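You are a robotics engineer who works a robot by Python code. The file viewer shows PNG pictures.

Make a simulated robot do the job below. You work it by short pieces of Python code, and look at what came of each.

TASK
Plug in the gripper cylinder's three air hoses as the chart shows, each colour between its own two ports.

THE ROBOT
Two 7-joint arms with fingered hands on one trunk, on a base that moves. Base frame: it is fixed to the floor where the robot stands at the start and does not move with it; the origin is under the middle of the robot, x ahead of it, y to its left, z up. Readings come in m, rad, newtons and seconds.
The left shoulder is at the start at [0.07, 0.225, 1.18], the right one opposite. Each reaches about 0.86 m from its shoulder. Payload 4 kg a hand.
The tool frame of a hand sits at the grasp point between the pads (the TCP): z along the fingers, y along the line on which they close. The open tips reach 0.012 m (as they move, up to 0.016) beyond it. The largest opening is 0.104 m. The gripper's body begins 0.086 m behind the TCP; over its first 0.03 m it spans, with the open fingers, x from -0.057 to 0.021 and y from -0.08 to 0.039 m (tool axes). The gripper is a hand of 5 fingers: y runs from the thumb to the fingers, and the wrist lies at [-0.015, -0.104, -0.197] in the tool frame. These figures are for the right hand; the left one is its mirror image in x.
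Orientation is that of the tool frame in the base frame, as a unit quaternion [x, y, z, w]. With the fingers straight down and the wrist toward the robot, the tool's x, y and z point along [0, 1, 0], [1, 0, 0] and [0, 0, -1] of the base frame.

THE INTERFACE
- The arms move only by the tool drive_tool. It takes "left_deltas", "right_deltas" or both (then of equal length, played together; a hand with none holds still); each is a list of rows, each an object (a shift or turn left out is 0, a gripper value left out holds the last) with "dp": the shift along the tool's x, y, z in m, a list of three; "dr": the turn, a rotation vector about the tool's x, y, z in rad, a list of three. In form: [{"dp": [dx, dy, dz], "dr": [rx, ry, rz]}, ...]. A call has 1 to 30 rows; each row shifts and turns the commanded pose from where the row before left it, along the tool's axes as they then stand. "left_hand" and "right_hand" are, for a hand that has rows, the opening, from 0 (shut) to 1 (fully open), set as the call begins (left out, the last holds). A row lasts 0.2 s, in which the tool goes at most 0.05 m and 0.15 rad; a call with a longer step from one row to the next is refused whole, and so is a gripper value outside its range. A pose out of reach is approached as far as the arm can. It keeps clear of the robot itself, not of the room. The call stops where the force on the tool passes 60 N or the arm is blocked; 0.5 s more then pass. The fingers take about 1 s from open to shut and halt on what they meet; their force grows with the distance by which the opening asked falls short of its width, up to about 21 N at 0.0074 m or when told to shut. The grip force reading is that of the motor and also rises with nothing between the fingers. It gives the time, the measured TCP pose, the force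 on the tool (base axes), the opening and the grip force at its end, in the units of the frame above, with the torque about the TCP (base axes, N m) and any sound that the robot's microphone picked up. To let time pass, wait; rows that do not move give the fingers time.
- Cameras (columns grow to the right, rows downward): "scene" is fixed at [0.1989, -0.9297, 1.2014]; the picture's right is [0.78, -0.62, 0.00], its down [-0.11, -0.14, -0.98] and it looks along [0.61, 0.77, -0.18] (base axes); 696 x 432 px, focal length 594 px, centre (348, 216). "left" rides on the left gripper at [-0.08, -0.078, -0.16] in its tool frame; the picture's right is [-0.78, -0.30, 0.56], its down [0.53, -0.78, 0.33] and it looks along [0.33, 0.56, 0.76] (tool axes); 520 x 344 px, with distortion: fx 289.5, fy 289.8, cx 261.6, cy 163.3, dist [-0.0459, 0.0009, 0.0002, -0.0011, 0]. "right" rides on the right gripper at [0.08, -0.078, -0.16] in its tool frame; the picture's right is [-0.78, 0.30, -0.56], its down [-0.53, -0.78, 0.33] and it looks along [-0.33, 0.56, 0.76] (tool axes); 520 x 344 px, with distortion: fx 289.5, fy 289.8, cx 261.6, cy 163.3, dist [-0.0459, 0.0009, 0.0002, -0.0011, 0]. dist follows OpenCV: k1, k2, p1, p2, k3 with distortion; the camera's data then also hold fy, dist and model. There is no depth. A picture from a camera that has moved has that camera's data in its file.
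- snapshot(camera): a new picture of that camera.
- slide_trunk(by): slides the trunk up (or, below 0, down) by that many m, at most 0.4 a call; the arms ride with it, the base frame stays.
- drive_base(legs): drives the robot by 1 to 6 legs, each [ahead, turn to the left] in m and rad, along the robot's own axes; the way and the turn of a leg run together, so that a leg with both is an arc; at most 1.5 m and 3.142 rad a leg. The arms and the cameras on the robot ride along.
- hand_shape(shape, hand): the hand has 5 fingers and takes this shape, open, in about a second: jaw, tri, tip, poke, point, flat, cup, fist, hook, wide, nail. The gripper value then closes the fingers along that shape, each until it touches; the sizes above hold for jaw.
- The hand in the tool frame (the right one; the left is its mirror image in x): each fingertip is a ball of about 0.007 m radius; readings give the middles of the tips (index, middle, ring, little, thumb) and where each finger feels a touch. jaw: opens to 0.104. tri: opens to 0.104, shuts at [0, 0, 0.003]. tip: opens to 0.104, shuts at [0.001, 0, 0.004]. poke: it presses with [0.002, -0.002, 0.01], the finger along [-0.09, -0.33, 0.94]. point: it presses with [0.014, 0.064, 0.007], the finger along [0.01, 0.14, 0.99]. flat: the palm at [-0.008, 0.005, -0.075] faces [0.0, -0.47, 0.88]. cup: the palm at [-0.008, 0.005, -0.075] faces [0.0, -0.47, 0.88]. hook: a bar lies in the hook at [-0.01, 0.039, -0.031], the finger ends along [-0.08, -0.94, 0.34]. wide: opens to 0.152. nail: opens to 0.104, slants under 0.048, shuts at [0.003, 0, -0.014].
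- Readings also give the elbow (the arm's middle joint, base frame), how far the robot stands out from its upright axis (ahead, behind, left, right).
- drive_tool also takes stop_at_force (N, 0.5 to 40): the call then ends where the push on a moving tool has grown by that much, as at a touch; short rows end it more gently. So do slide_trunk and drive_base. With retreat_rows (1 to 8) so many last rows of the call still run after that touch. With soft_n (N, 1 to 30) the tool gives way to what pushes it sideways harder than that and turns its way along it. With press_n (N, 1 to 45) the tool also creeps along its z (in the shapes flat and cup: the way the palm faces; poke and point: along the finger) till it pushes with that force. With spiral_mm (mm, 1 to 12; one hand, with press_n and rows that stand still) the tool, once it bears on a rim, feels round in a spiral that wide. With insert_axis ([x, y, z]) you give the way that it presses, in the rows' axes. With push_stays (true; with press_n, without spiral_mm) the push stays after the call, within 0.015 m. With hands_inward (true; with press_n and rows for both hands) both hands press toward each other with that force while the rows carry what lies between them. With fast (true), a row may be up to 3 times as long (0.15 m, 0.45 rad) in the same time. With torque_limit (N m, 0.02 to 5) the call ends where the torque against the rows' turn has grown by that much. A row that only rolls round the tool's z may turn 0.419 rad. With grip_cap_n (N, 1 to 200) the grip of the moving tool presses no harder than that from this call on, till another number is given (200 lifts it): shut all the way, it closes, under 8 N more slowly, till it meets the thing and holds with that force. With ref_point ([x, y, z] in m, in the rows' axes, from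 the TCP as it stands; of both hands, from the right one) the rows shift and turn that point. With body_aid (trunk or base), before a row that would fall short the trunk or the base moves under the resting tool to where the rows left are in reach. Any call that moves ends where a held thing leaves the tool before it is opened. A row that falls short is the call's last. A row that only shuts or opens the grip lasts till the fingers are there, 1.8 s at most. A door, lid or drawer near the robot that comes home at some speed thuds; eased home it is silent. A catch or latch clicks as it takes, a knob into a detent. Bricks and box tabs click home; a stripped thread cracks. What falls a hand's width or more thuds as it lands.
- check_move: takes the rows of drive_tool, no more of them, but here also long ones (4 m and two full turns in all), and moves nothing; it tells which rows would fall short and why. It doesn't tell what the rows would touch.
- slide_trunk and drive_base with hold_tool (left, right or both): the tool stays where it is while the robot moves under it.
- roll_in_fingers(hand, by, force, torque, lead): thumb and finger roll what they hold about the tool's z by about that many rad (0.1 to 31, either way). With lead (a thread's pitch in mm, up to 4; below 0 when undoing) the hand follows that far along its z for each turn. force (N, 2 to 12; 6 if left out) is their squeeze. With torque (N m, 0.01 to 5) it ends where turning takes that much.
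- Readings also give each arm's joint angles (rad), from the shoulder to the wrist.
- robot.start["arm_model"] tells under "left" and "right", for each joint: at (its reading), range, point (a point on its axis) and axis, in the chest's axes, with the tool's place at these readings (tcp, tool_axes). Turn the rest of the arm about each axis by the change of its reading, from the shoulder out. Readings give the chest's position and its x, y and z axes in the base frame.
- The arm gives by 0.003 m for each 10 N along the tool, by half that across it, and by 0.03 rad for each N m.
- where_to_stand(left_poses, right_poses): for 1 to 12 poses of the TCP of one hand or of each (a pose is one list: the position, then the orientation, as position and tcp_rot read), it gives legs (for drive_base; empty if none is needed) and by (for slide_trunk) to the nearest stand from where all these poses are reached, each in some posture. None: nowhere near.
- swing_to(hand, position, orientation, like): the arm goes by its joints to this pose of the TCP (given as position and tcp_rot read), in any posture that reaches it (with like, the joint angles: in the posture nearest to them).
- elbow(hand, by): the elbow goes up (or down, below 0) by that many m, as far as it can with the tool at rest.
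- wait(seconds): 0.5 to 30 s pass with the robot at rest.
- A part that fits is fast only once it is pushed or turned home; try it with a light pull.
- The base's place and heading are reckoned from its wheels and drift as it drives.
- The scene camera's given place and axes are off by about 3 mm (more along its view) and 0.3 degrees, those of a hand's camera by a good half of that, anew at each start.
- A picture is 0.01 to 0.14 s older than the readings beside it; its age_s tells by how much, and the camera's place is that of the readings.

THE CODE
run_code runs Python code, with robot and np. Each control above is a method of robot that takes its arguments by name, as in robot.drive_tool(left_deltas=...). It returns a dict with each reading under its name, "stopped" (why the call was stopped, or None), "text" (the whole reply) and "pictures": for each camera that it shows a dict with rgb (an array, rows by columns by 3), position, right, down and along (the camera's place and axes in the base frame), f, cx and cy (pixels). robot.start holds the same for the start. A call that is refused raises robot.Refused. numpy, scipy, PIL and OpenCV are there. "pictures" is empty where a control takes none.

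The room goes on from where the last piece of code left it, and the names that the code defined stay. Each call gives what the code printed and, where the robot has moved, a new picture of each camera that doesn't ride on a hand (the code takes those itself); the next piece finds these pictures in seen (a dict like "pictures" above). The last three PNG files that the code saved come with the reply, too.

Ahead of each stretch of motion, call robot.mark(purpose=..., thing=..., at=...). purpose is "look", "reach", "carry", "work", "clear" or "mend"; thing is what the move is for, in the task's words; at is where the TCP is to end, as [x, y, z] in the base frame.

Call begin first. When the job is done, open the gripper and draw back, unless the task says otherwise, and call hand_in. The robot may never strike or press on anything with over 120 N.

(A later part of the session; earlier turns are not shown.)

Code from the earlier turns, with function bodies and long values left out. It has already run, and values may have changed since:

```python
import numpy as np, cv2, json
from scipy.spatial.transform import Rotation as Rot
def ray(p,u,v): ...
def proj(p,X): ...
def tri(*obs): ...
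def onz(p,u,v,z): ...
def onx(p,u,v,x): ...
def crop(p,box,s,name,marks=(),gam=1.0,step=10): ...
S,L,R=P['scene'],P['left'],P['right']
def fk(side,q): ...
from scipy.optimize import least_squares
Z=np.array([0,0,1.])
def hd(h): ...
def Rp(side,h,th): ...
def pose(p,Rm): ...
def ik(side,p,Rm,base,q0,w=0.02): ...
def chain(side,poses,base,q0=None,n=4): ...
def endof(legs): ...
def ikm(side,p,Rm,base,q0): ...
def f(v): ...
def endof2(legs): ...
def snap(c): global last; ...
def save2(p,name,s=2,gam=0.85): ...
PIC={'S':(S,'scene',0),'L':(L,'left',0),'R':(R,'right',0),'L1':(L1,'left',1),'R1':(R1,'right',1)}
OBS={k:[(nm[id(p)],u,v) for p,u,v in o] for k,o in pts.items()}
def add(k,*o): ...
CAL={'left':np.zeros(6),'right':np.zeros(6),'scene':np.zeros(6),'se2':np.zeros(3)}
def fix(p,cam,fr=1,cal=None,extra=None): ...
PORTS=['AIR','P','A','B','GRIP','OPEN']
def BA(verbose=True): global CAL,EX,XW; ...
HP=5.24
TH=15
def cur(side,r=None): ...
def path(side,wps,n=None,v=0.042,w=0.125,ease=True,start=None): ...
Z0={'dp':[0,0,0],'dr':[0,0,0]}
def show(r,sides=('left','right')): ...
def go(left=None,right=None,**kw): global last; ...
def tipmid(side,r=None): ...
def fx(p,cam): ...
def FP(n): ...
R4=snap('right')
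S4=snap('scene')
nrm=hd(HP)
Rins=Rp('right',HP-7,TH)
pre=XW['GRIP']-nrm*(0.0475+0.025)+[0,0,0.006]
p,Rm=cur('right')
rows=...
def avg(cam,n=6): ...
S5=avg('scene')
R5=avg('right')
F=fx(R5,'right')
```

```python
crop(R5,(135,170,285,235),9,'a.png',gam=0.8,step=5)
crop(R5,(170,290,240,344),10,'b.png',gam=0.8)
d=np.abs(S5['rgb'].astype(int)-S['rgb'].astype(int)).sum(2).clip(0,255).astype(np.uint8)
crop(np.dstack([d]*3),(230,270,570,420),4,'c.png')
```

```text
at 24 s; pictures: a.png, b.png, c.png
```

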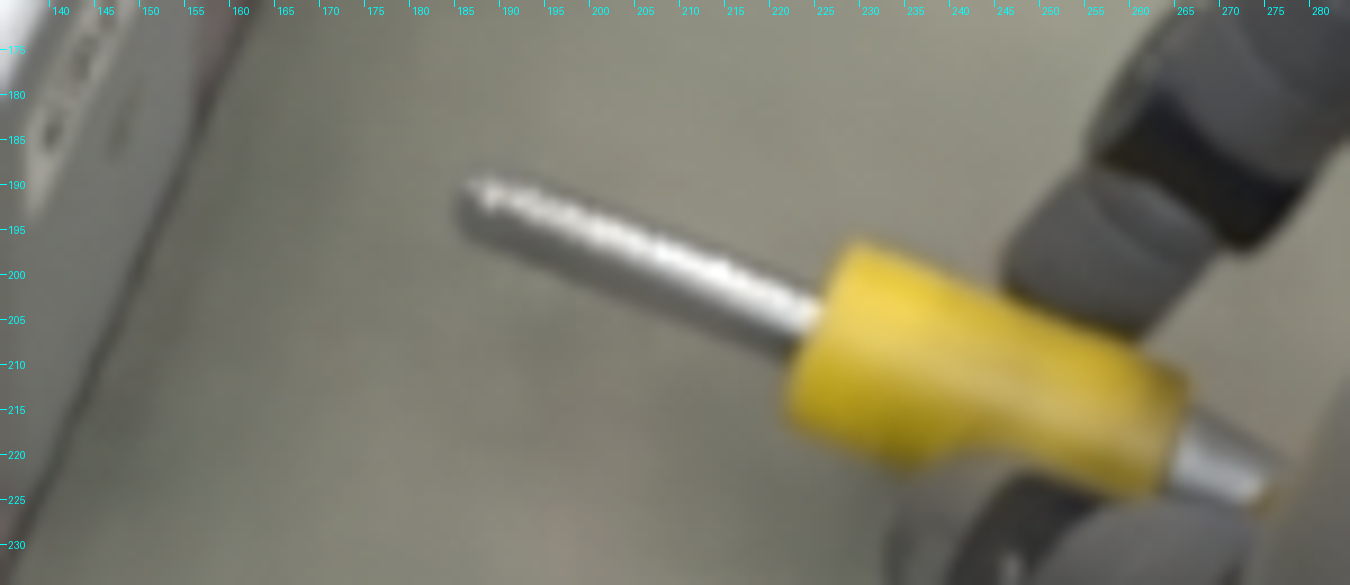

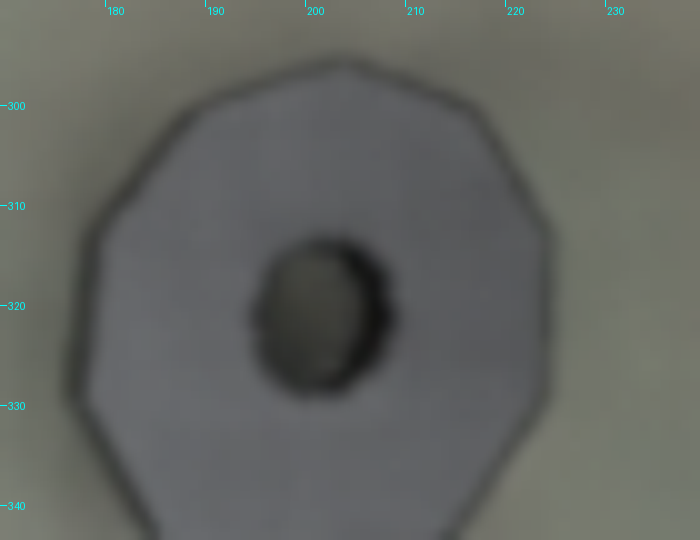

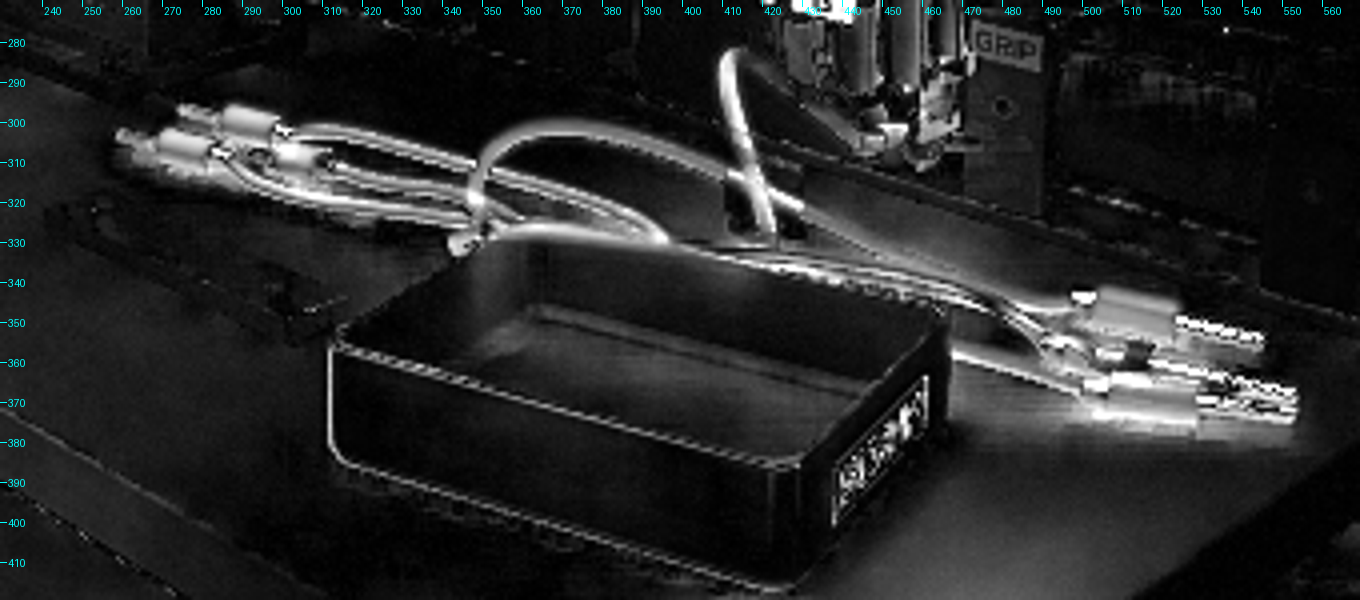

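```python
PIC['R5']=(R5,'right',1)
add('GRIP',('R5',147.9,183.6));add('nut1',('R5',201.7,321.2));add('cylc1',('R5',132.5,181.5));add('cylc2',('R5',218,10.5));add('plateR',('R5',211,61))
import re
def BA(verbose=False,sp=.0008,sr=.003):
    global CAL,XW,EX
    keys=[k for k in OBS if len(OBS[k])>1];pk=list(PIC)
    F={n:fix(*PIC[n]) for n in pk}
    X0=np.array([tri(*[(F[o[0]],o[1],o[2]) for o in OBS[k]])[0] for k in keys])
    def un(v):
        cal={'left':v[:6],'right':v[6:12],'scene':v[12:18],'se2':v[18:21]}
        ex=v[21:21+6*len(pk)].reshape(-1,6);return cal,ex,v[21+6*len(pk):].reshape(-1,3)
    def res(v,rep=False):
        cal,ex,XX=un(v);F={n:fix(*PIC[n],cal=cal,extra=ex[i]) for i,n in enumerate(pk)};r=[]
        for k,x in zip(keys,XX):
            for o in OBS[k]:
                e=proj(F[o[0]],x)-o[1:3];r+=list(e/(0.25 if k in PORTS else 0.6))
                if rep and np.abs(e).max()>(0.45 if k in PORTS else 1.0): print('  res',k,o[0],np.round(e,1))
        for c,a,b in (('left',.0018,.003),('right',.0018,.003),('scene',.004,.0052)): r+=list(cal[c][:3]/a)+list(cal[c][3:]/b)
        r+=list((ex[:,:3]/sp).ravel())+list((ex[:,3:]/sr).ravel())
        Pp=np.array([XW_ for XW_ in [XX[keys.index(k)] for k in PORTS]]);r+=list((Pp[:,2]-Pp[:,2].mean())/.0002)
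        r+=list((Pp[:,0]-np.polyval(np.polyfit(Pp[:,1],Pp[:,0],1),Pp[:,1]))/.0002)
        return np.array(r)
    v0=np.r_[CAL['left'],CAL['right'],CAL['scene'],CAL['se2'],np.zeros(6*len(pk)),X0.ravel()]
    s=least_squares(res,v0,x_scale=0.001,max_nfev=15)
    CAL,ex,XX=un(s.x);XW=dict(zip(keys,XX));EX=dict(zip(pk,ex));res(s.x,True)
    Pp=np.array([XW[k] for k in PORTS]);print('face heading',-np.degrees(np.arctan(np.polyfit(Pp[:,1],Pp[:,0],1)[0])),CAL)
    for k in (keys if verbose else PORTS): print(k,XW[k])
BA();print(EX['R5'])
def dirv(yaw,pit): 
    y,p=np.radians([yaw,pit]);return np.array([np.cos(y)*np.cos(p),np.sin(y)*np.cos(p),np.sin(p)])
# obs: (picture, distance behind the tip, u, v, sigma_along, sigma_across)
def fitplug(obs,x0,prior=None):
    def res(v):
        d=dirv(v[3],v[4]);r=[]
        for p,s,u,w,sa,sc in obs:
            q=proj(p,v[:3]-s*d);t=proj(p,v[:3]-(s-0.005)*d)-q;t/=np.linalg.norm(t);e=q-[u,w]
            r+=[e@t/sa,(e[0]*t[1]-e[1]*t[0])/sc]
        if prior is not None:
            e=prior[0]-v[:3];e=e-(e@d)*d;r+=list(e/prior[1])
        return np.array(r)
    s=least_squares(res,x0,x_scale=[.001,.001,.001,1,1]);print('tip',s.x[:3],'yaw %.1f pitch %.1f'%tuple(s.x[3:]),'res',np.round(s.fun,1));return s.x
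Fs,Fr=FP('S'),FP('R5')
pl=fitplug([(Fr,0,185.2,191.3,.5,.3),(Fr,.030,224.6,206.4,1,.3),(Fr,.058,264.5,219.5,1,.7),(Fs,0,475.6,305.5,1,.3),(Fs,.02,467,305.6,3,.3),(Fs,.058,449.8,305.5,1.5,.4)],[0.893,-0.372,0.895,5,-10])
p,Rm=cur('right');print('pinch',p+Rm@tipmid('right'),'axis pt',pl[:3]-0.047*dirv(*pl[3:]))
```

```text
face heading 5.18208633554862 {'left': array([ 0.0004,  0.0017,  0.0017, -0.0011,  0.0003, -0.001 ]), 'right': array([ 0.0005,  0.0002, -0.0029, -0.0024, -0.0004,  0.0005]), 'scene': array([ 0.001 ,  0.0028,  0.0051, -0.004 ,  0.0018,  0.0002]), 'se2': array([ 0.0034, -0.0044, -0.0045])}
AIR [ 0.8932 -0.0998  0.8994]
P [ 0.9022 -0.1975  0.8994]
A [ 0.906  -0.2394  0.8993]
B [ 0.9097 -0.2812  0.8993]
GRIP [ 0.9177 -0.3695  0.8993]
OPEN [ 0.9293 -0.4971  0.8994]
[-0.0003 -0.0002 -0.     -0.0004 -0.0014 -0.0004]
tip [ 0.8948 -0.3779  0.8916] yaw -2.2 pitch -12.0 res [ 0.4  0.5 -0.7 -1.3  0.3  1.4 -1.  -0.3 -0.4  0.1 -0.8 -0.1]
pinch [ 0.8499 -0.3777  0.9032] axis pt [ 0.8489 -0.3761  0.9013]
at 24 s; pictures: none, as the robot has not moved
```

```python
HP=5.2;nrm=hd(HP)
def aim(side,pl,port,gap,extra_pitch=0,extra_yaw=0,dz=0):
    p,Rm=cur(side);d=dirv(pl[3],pl[4]);n=dirv(HP+extra_yaw,extra_pitch)
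    ax=np.cross(d,n);s=np.linalg.norm(ax);Q=Rot.from_rotvec(ax/max(s,1e-9)*np.arcsin(s)).as_matrix()
    tip=XW[port]-gap*nrm+[0,0,dz]
    return tip+Q@(p-pl[:3]),Q@Rm
tp,tR=aim('right',pl,'GRIP',0.008);print(tp)
go(right=path('right',[(tp,tR)],v=0.008,w=0.07))
R6=avg('right');S6=avg('scene');Fr=fix(R6,'right',extra=EX['R5'])
mk=[proj(Fr,XW['GRIP'])]
crop(R6,(150,160,290,235),9,'a.png',gam=0.8,step=5,marks=mk);crop(S6,(435,275,495,315),22,'b.png',gam=0.8,step=5);print(mk)
```

```text
[ 0.8603 -0.3771  0.904 ]
t 25.5 stopped None
right p [0.8626, -0.3752, 0.9028] F [0.2, 0.7, 0.6] T [0.01, 0.03, -0.07] open 0.0097 grip 9.2 
  q [1.515, 0.155, -1.824, 1.412, -2.222, 1.745, -0.255] tips [0.0018, 0.0118, 0.0041] [0.0021, -0.0133, 0.0038]
  >> right_touch: [[0.0022, 0.0053, 0.0054], -, -, -, [0.0008, -0.0081, 0.0047]]
  >> right joints allow a turn about the tool's z of: [4.189, -1.396]
[array([175.7661, 189.5015])]
at 26 s; pictures: scene, a.png, b.png
```

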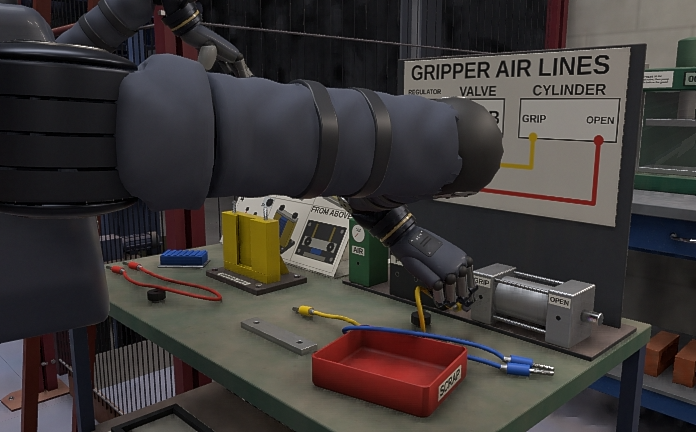

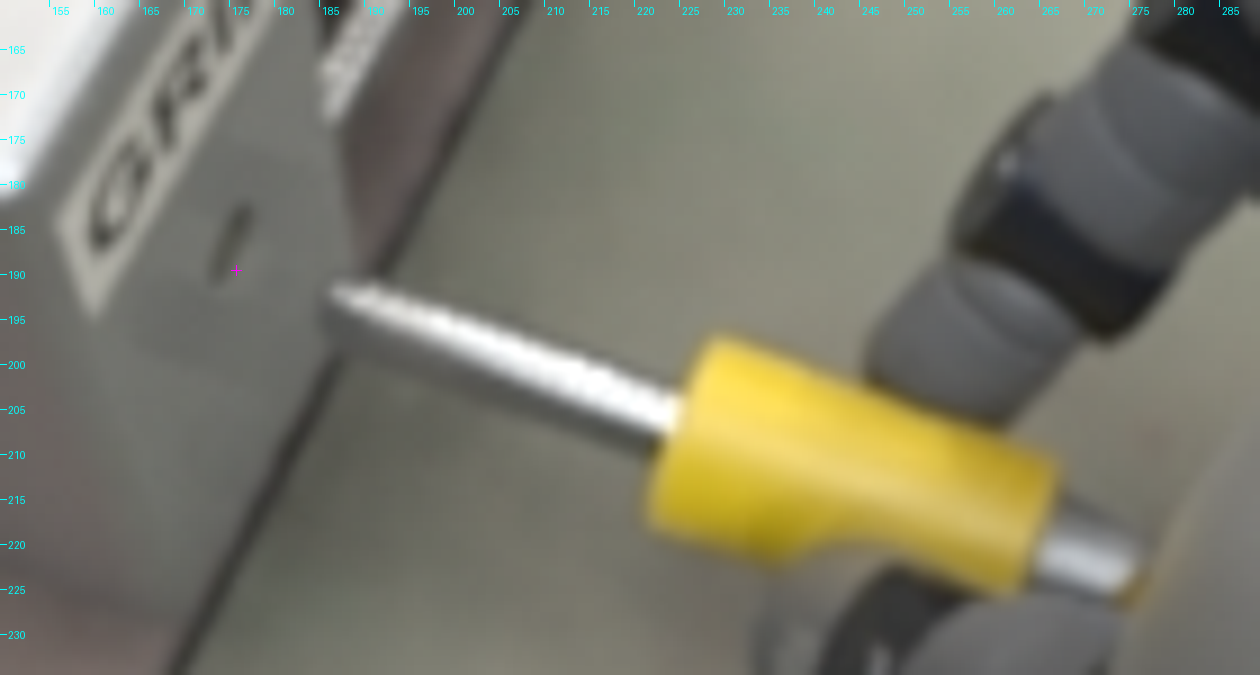

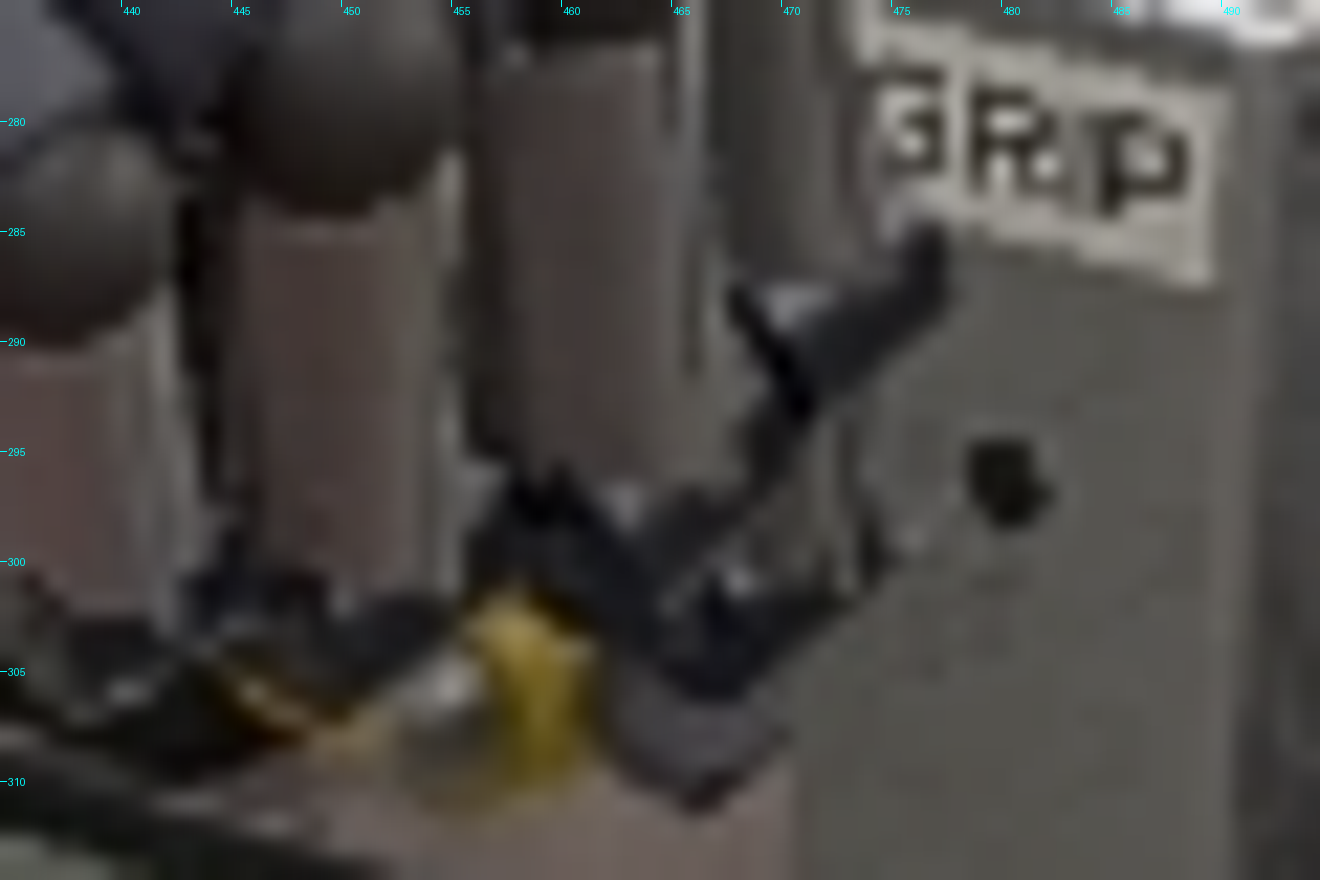

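```python
def avgf(cam,n=16):
    ps=[snap(cam) for _ in range(n)];q=dict(ps[-1]);q['f32']=np.mean([a['rgb'].astype(float) for a in ps],0);q['rgb']=q['f32'].round().astype(np.uint8);return q
def stretch(p,box,s,name,lo,hi,marks=(),step=5):
    a=(p['f32'] if 'f32' in p else p['rgb'].astype(float));a=((a-lo)/(hi-lo)*255).clip(0,255).astype(np.uint8);crop(a,box,s,name,marks=marks,step=step)
S6=avgf('scene');R6=avgf('right')
mk=[proj(Fs,XW['GRIP']-s*nrm) for s in (0,0.008,0.02,0.038,0.066,0.075)];print(np.array(mk))
stretch(S6,(445,285,490,317),28,'a.png',35,85,mk)
stretch(R6,(160,172,230,215),18,'b.png',60,130)
crop(R6,(0,0,300,344),3,'c.png',step=20,marks=[proj(Fr,XW[k]) for k in ('GRIP','cylc1','cylc2','cylc3','cylc4','OPEN','plateR','nut1')])
```

```text
[[480.0819 296.3388]
 [477.1485 297.4925]
 [472.6827 299.2488]
 [465.8318 301.9432]
 [454.7955 306.2836]
 [451.1458 307.7189]]
at 26 s; pictures: a.png, b.png, c.png
```

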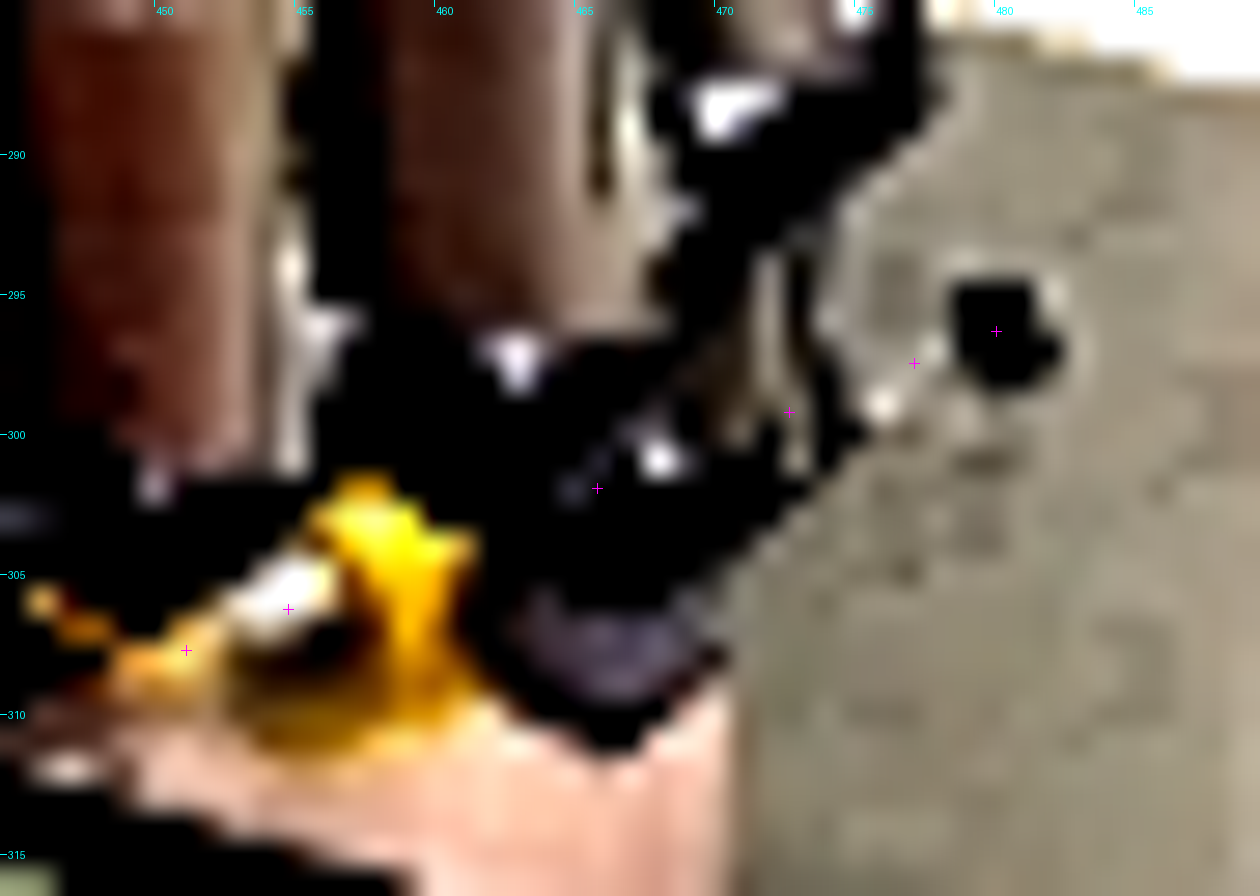

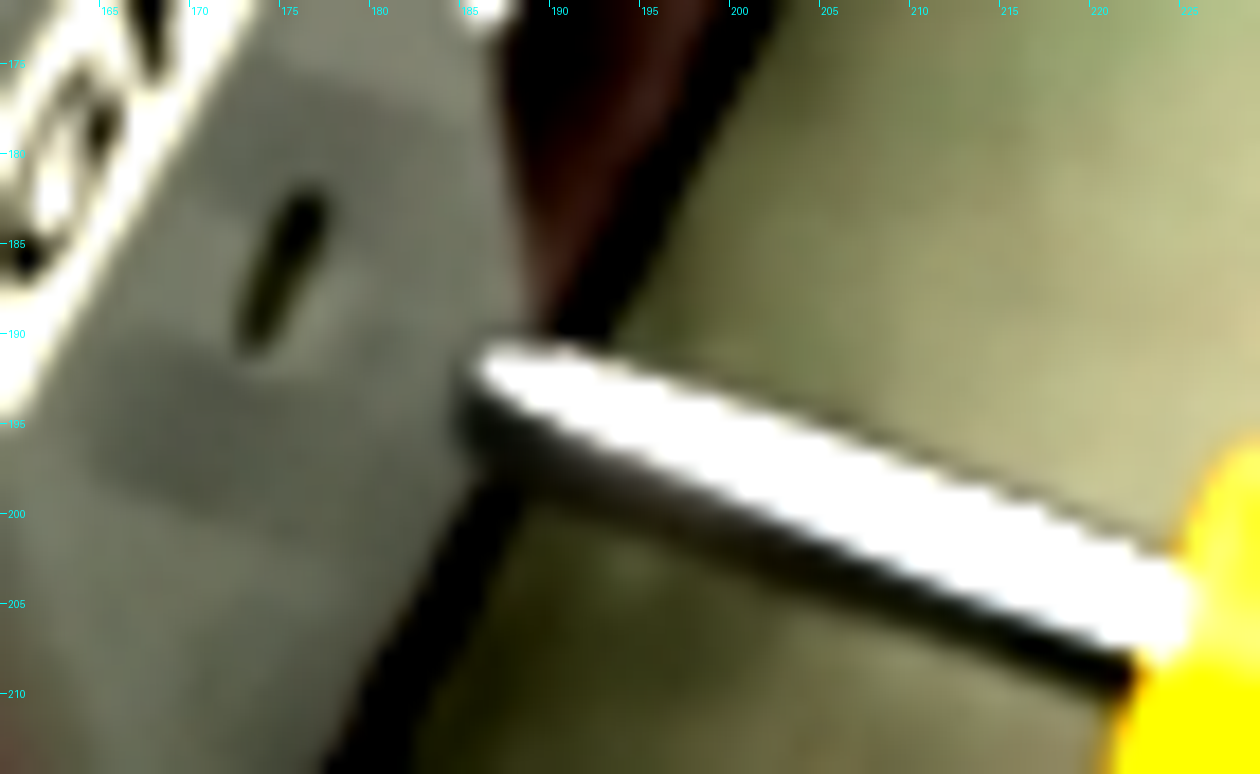

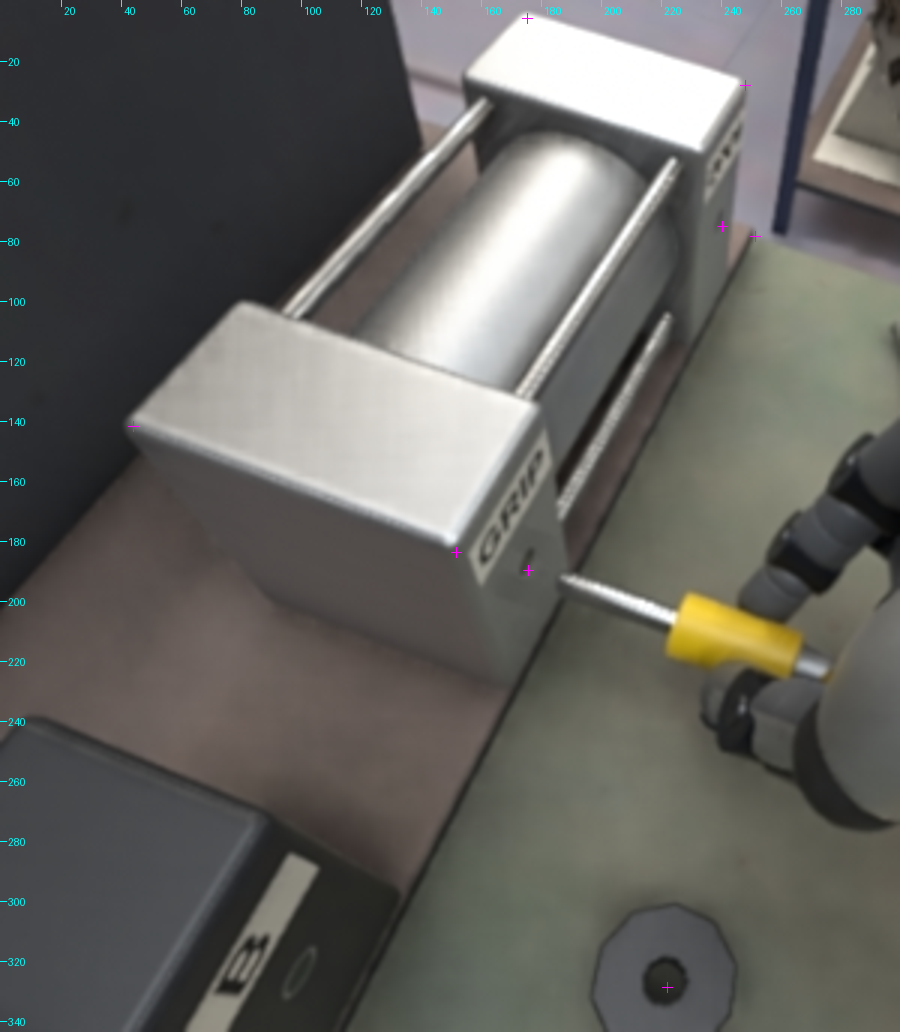

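```python
def pnp(p,cam,obs,sp=.0012,sr=.004):
    def res(e):
        F=fix(p,cam,extra=e);r=[]
        for k,u,v,s in obs: r+=list((proj(F,XW[k] if isinstance(k,str) else k)-[u,v])/s)
        return np.r_[r,e[:3]/sp,e[3:]/sr]
    s=least_squares(res,np.zeros(6),x_scale=.001);F=fix(p,cam,extra=s.x)
    print('pnp',s.x,'res',np.round(s.fun[:-6],1));return F
crop(R6,(80,305,120,340),16,'a.png',gam=0.6,step=5);crop(R6,(205,312,240,342),16,'b.png',gam=0.8,step=5)
Fr=pnp(R6,'right',[('GRIP',175.9,186.8,.4),('B',99.2,323.2,.4),('nut1',221,326.3,.5),('cylc1',150.8,181.3,1),('cylc3',41,140.5,1),('cylc2',247.5,26,1),('cylc4',175,3,1),('plateR',251,76.3,1)])
def rel(pl,port):
    e=pl[:3]-XW[port];lat=hd(HP+90);print('tip rel: along %.1f lat %.1f up %.1f mm; yaw err %.1f pitch %.1f'%(e@nrm*1e3,e@lat*1e3,e[2]*1e3,pl[3]-HP,pl[4]))
base=[(Fr,0,185.0,193.2,.5,.3),(Fr,.030,224.0,206.8,1,.3),(Fr,.058,264.3,219.3,1,.7),(Fs,.058,456,306.8,1.5,.5)]
for v in (297.5,298.5,299.7):
    pl=fitplug(base+[(Fs,0,478.5,v,1.5,.3)],[0.91,-0.37,0.897,5,-3]);rel(pl,'GRIP')
```

```text
pnp [ 0.      0.0009  0.0003 -0.0032 -0.0011 -0.0014] res [-2.   0.7  0.5  0.3  0.6  0.1 -0.1 -0.4  1.9 -1.7  0.2 -0.3 -0.1  0.1 -0.   0. ]
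tip [ 0.9103 -0.3691  0.8976] yaw 6.6 pitch -0.4 res [ 1.   0.4 -1.4 -0.9 -0.2  1.  -0.6  0.1 -1.3 -0.3]
tip rel: along -7.4 lat 1.1 up -1.7 mm; yaw err 1.4 pitch -0.4
tip [ 0.9105 -0.3696  0.8964] yaw 6.1 pitch -1.6 res [ 0.7  0.4 -1.2 -0.9  0.2  1.  -0.5  0.1 -1.  -0.2]
tip rel: along -7.1 lat 0.6 up -2.9 mm; yaw err 0.9 pitch -1.6
tip [ 0.9109 -0.3701  0.8949] yaw 5.5 pitch -3.1 res [ 0.2  0.4 -0.9 -0.9  0.6  1.  -0.4  0.1 -0.7 -0. ]
tip rel: along -6.9 lat -0.0 up -4.4 mm; yaw err 0.3 pitch -3.1
at 26 s; pictures: a.png, b.png
```

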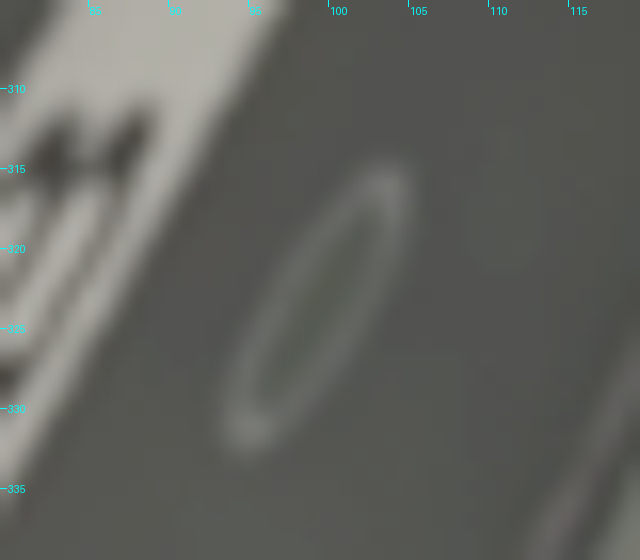

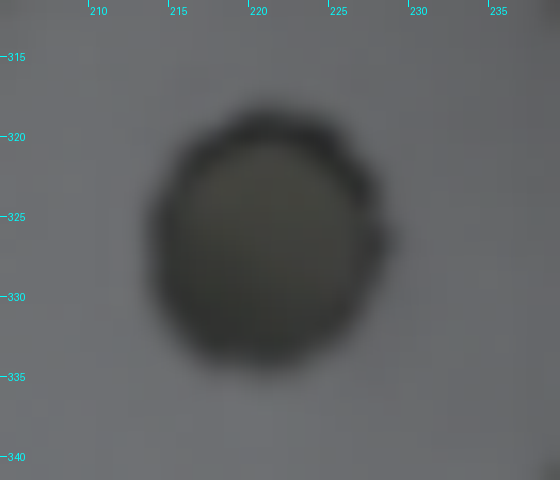

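```python
LAT=hd(HP+90)
def nudge(side,along=0,lat=0,up=0,n=3):
    p,Rm=cur(side);d=Rm.T@(along*nrm+lat*LAT+up*Z)*1e-3
    return [{'dp':list(map(float,d/n)),'dr':[0,0,0]} for _ in range(n)]
go(right=nudge('right',4.5,-0.4,3.5))
R7=avgf('right',8);S7=avgf('scene',12)
stretch(S7,(455,285,490,312),32,'a.png',15,100,mk);stretch(R7,(160,172,230,215),18,'b.png',50,170);crop(R7,(150,160,290,235),9,'c.png',gam=0.8,step=5)
```

```text
t 26.4 stopped None
right p [0.8645, -0.3743, 0.9075] F [0.2, 0.5, 0.7] T [0.0, 0.04, -0.02] open 0.0097 grip 9.8 
  q [1.522, 0.15, -1.819, 1.4, -2.217, 1.745, -0.267] tips [0.0018, 0.0118, 0.0041] [0.0021, -0.0133, 0.0038]
  >> right_touch: [[0.002, 0.0063, 0.0053], -, -, -, [0.0007, -0.0078, 0.004]]
  >> right joints allow a turn about the tool's z of: [4.189, -1.396]
at 26 s; pictures: scene, a.png, b.png, c.png
```

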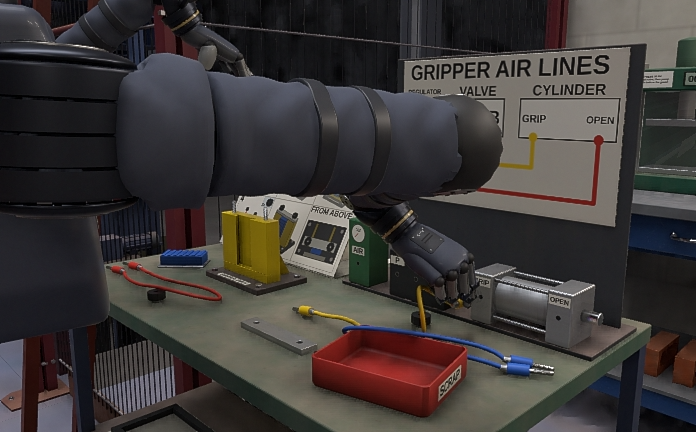

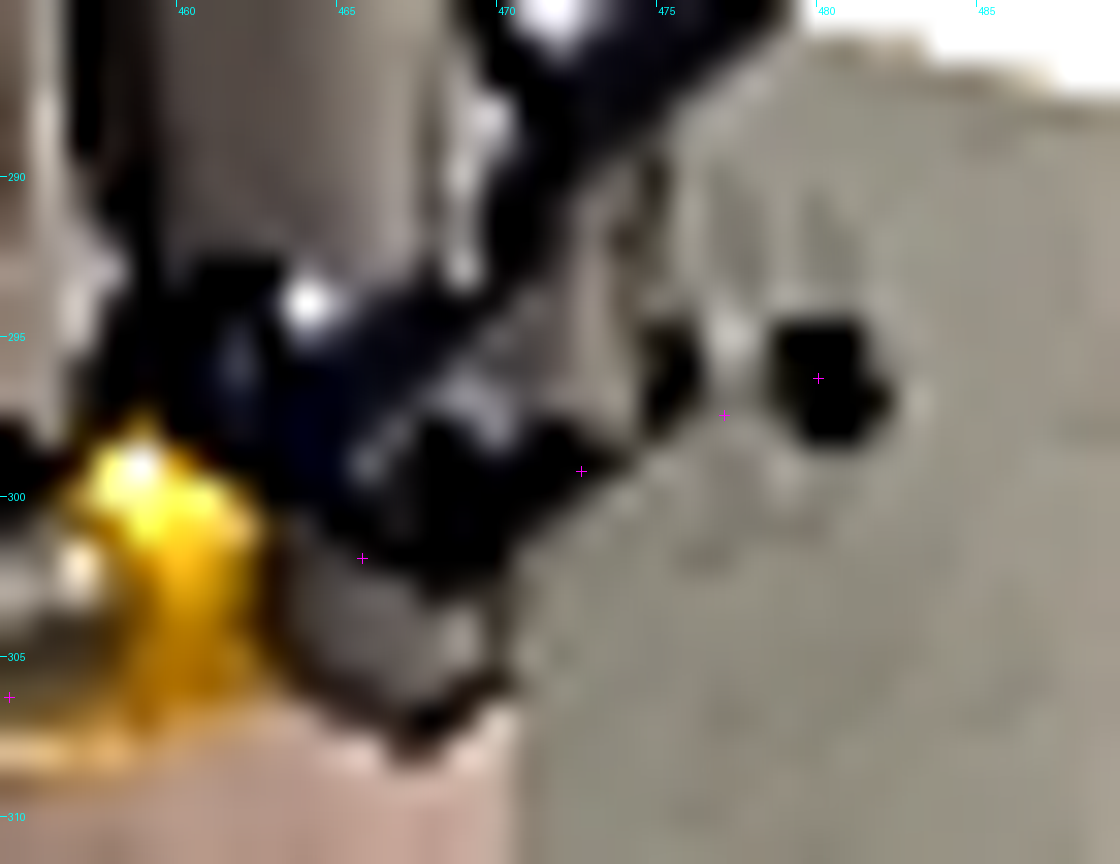

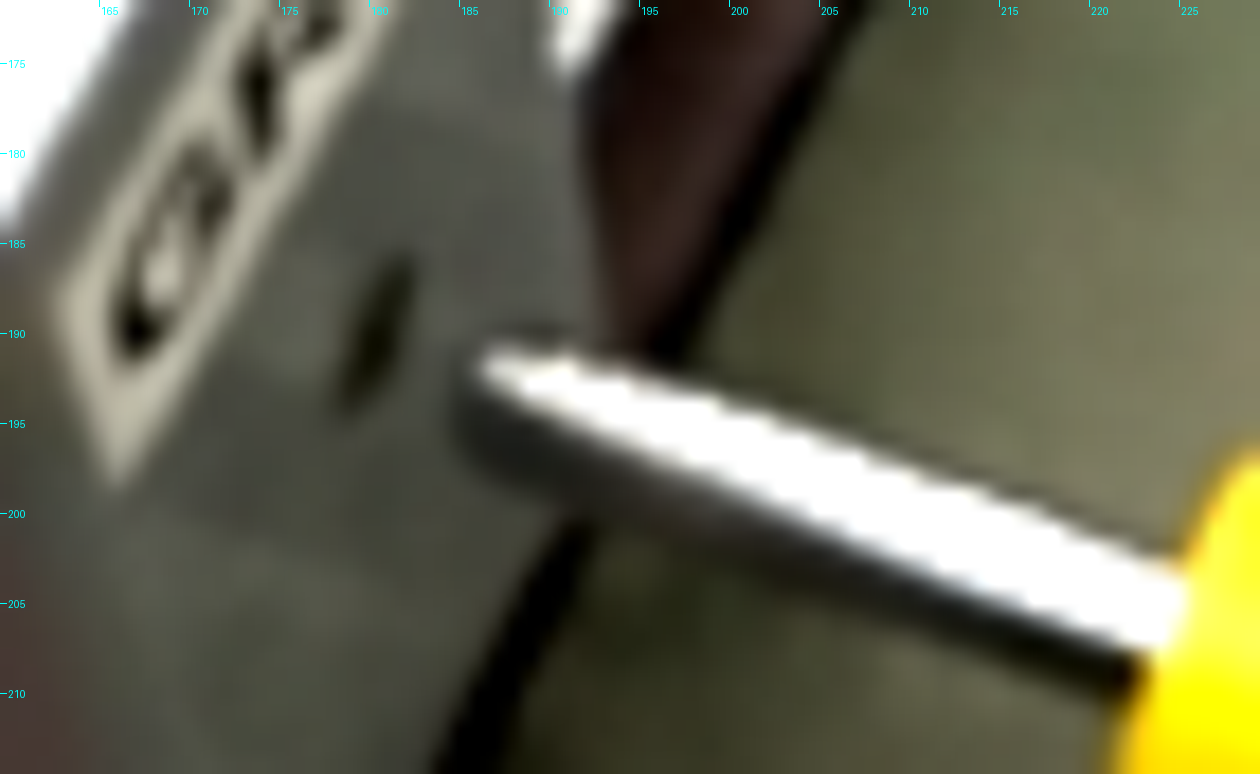

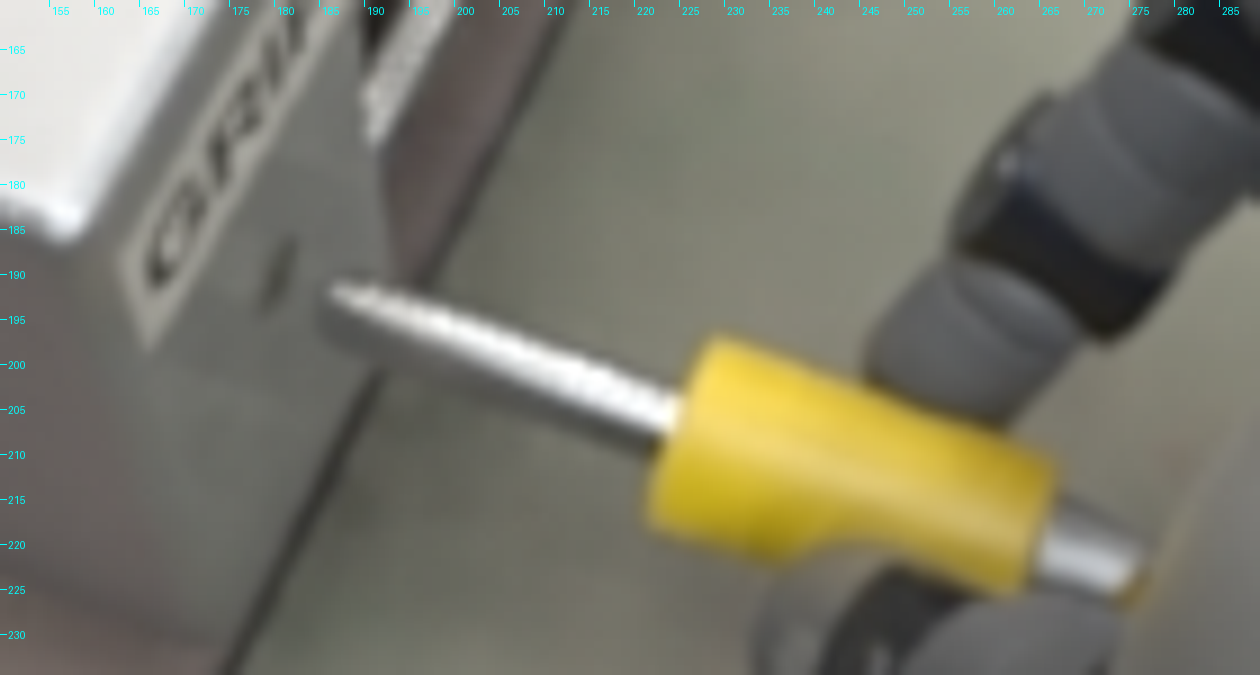

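```python
robot.mark(purpose='work',thing='yellow hose plug into GRIP',at=list(map(float,XW['GRIP']-nrm*0.018)))
go(right=nudge('right',1.5,-0.8,0,1)+nudge('right',12,0,0,6),stop_at_force=3.5)
R8=avgf('right',4);S8=avgf('scene',6)
stretch(S8,(455,285,490,312),32,'a.png',15,100,mk);crop(R8,(150,160,290,235),9,'c.png',gam=0.8,step=5)
```

```text
t 28.3 stopped None
right p [0.8768, -0.3759, 0.9076] F [0.1, 0.6, 0.9] T [0.03, -0.01, -0.02] open 0.0098 grip 9.8 
  q [1.522, 0.133, -1.82, 1.337, -2.22, 1.717, -0.302] tips [0.0018, 0.0118, 0.0041] [0.0011, -0.0133, 0.0025]
  >> right_touch: [[0.0024, 0.0062, 0.0048], -, -, -, [0.0008, -0.0079, 0.0037]]
  >> right joints allow a turn about the tool's z of: [4.189, -1.396]
at 28 s; pictures: scene, a.png, c.png
```

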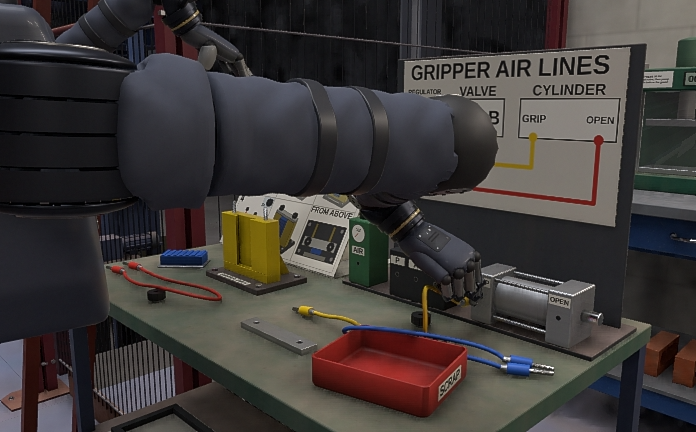

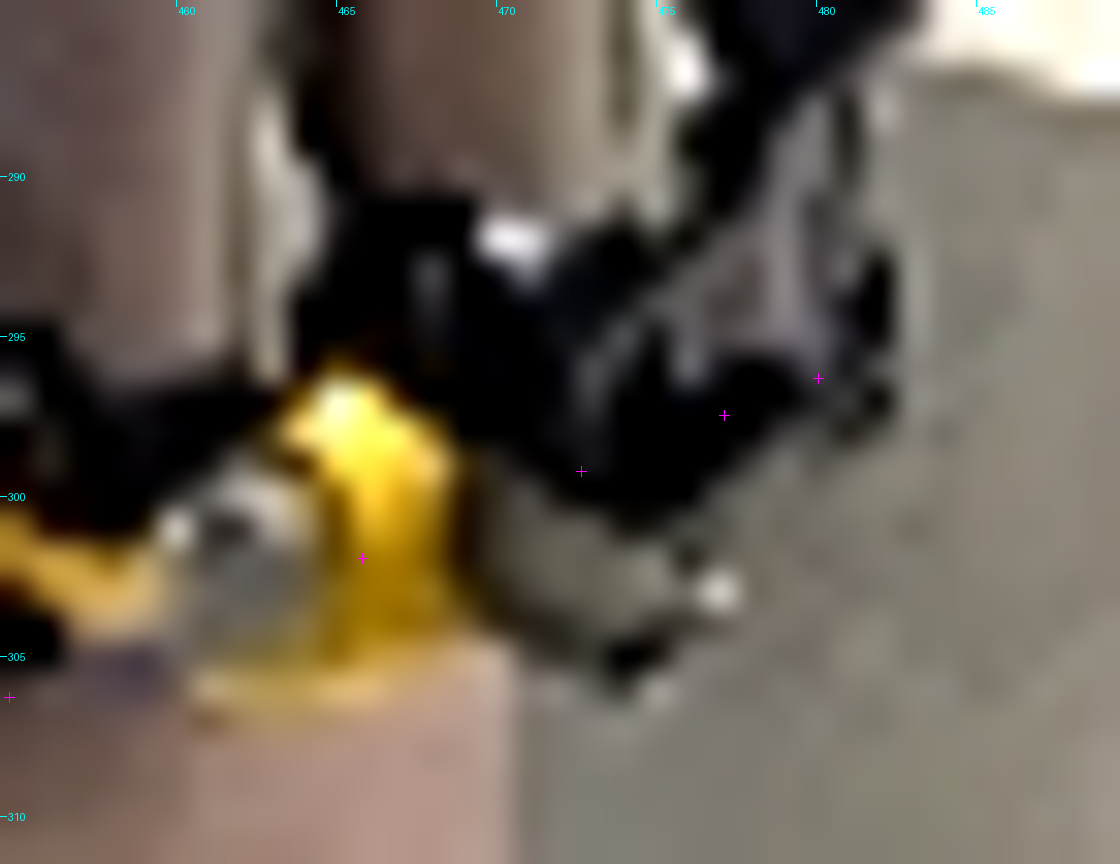

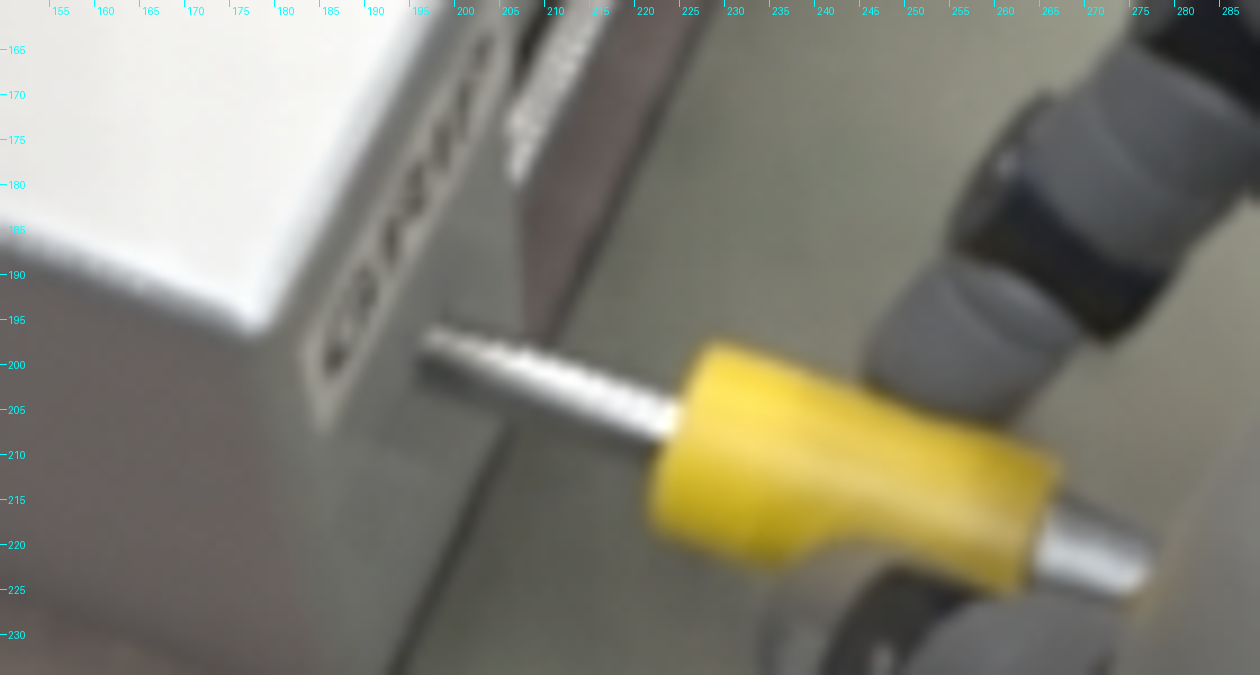

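```python
go(right=nudge('right',6,-0.2,-2.6,3)+nudge('right',18,0,0,9),stop_at_force=9)
R9=avgf('right',4);S9=avgf('scene',4)
crop(R9,(150,160,290,235),9,'c.png',gam=0.8,step=5);crop(S9,(400,260,510,335),10,'a.png',gam=0.7)
```

```text
t 30.7 stopped stopped in row 9 (right hand): the force on the tool changed by as much as was asked; the commanded pose now lies on the row's line, as far along as the tool got
right p [0.8889, -0.3745, 0.906] F [-4.7, -0.6, 0.9] T [-0.02, 0.0, -0.05] open 0.0072 grip 20.8 
  q [1.517, 0.105, -1.822, 1.264, -2.218, 1.691, -0.337] tips [0.0018, 0.0098, 0.0035] [-0.0003, -0.0119, 0.0029]
  >> right_touch: [[0.0001, 0.007, 0.0055], -, -, -, [-0.0012, -0.0081, 0.0037]]
  >> right joints allow a turn about the tool's z of: [4.189, -1.396]
  >> stopped in row 9 (right hand): the force on the tool changed by as much as was asked; the commanded pose now lies on the row's line, as far along as the tool got
at 31 s; pictures: scene, c.png, a.png
```

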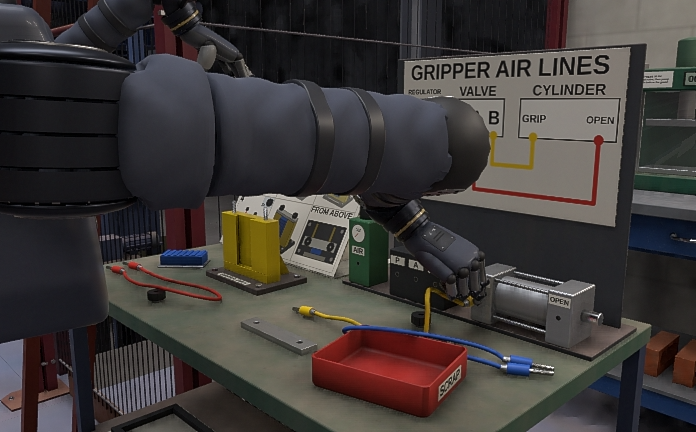

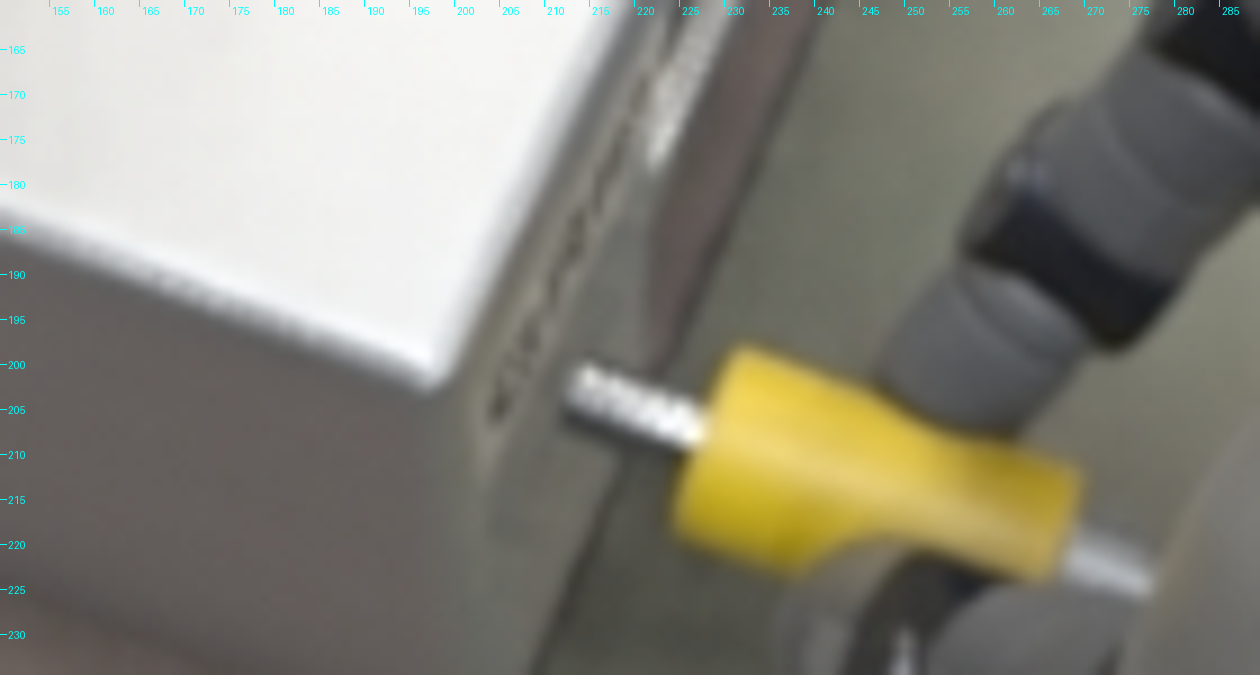

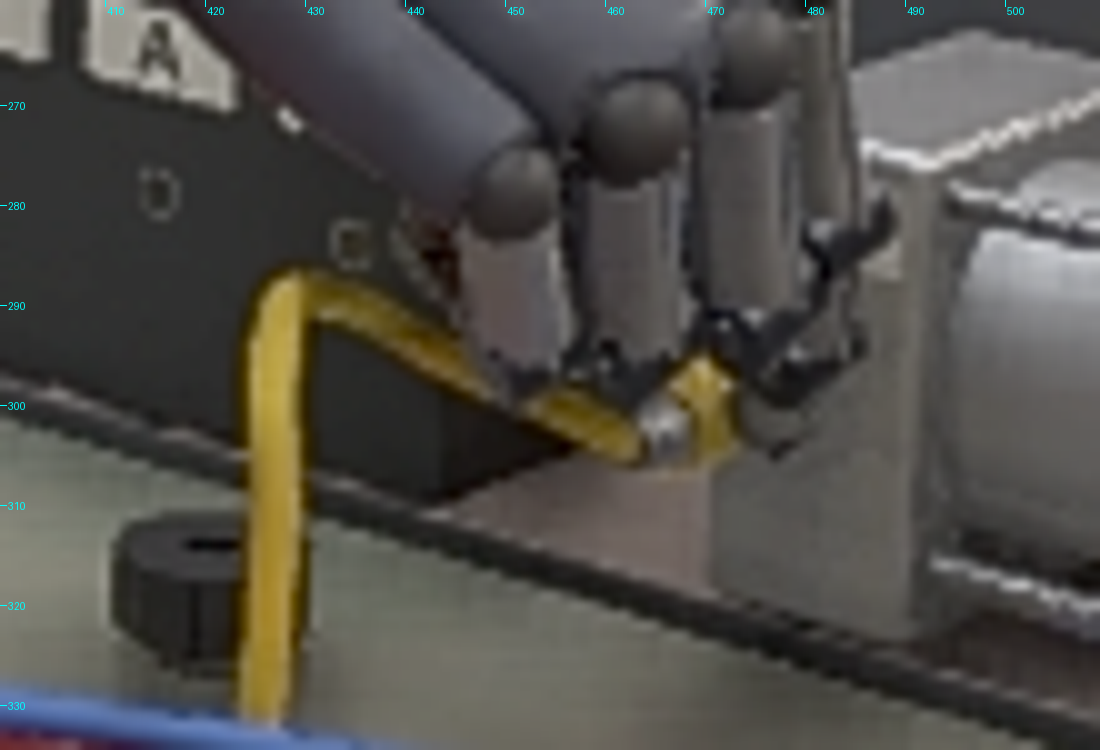

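```python
go(right=nudge('right',14,0,-0.5,10),stop_at_force=14)
R9=avgf('right',4)
crop(R9,(170,160,310,235),9,'c.png',gam=0.8,step=5)
```

```text
t 33.4 stopped stopped in row 10 (right hand): the force on the tool changed by as much as was asked; the commanded pose now lies on the row's line, as far along as the tool got
right p [0.8935, -0.3736, 0.9078] F [-7.6, -0.4, 3.0] T [0.0, 0.05, -0.08] open 0.0072 grip 21.0 
  q [1.517, 0.093, -1.822, 1.229, -2.211, 1.686, -0.36] tips [0.0018, 0.0098, 0.0035] [-0.0034, -0.0118, 0.0017]
  >> right_touch: [[-0.0002, 0.0067, 0.0056], -, -, -, [-0.0038, -0.0064, 0.004]]
  >> right joints allow a turn about the tool's z of: [4.189, -1.396]
  >> stopped in row 10 (right hand): the force on the tool changed by as much as was asked; the commanded pose now lies on the row's line, as far along as the tool got
at 33 s; pictures: scene, c.png
```

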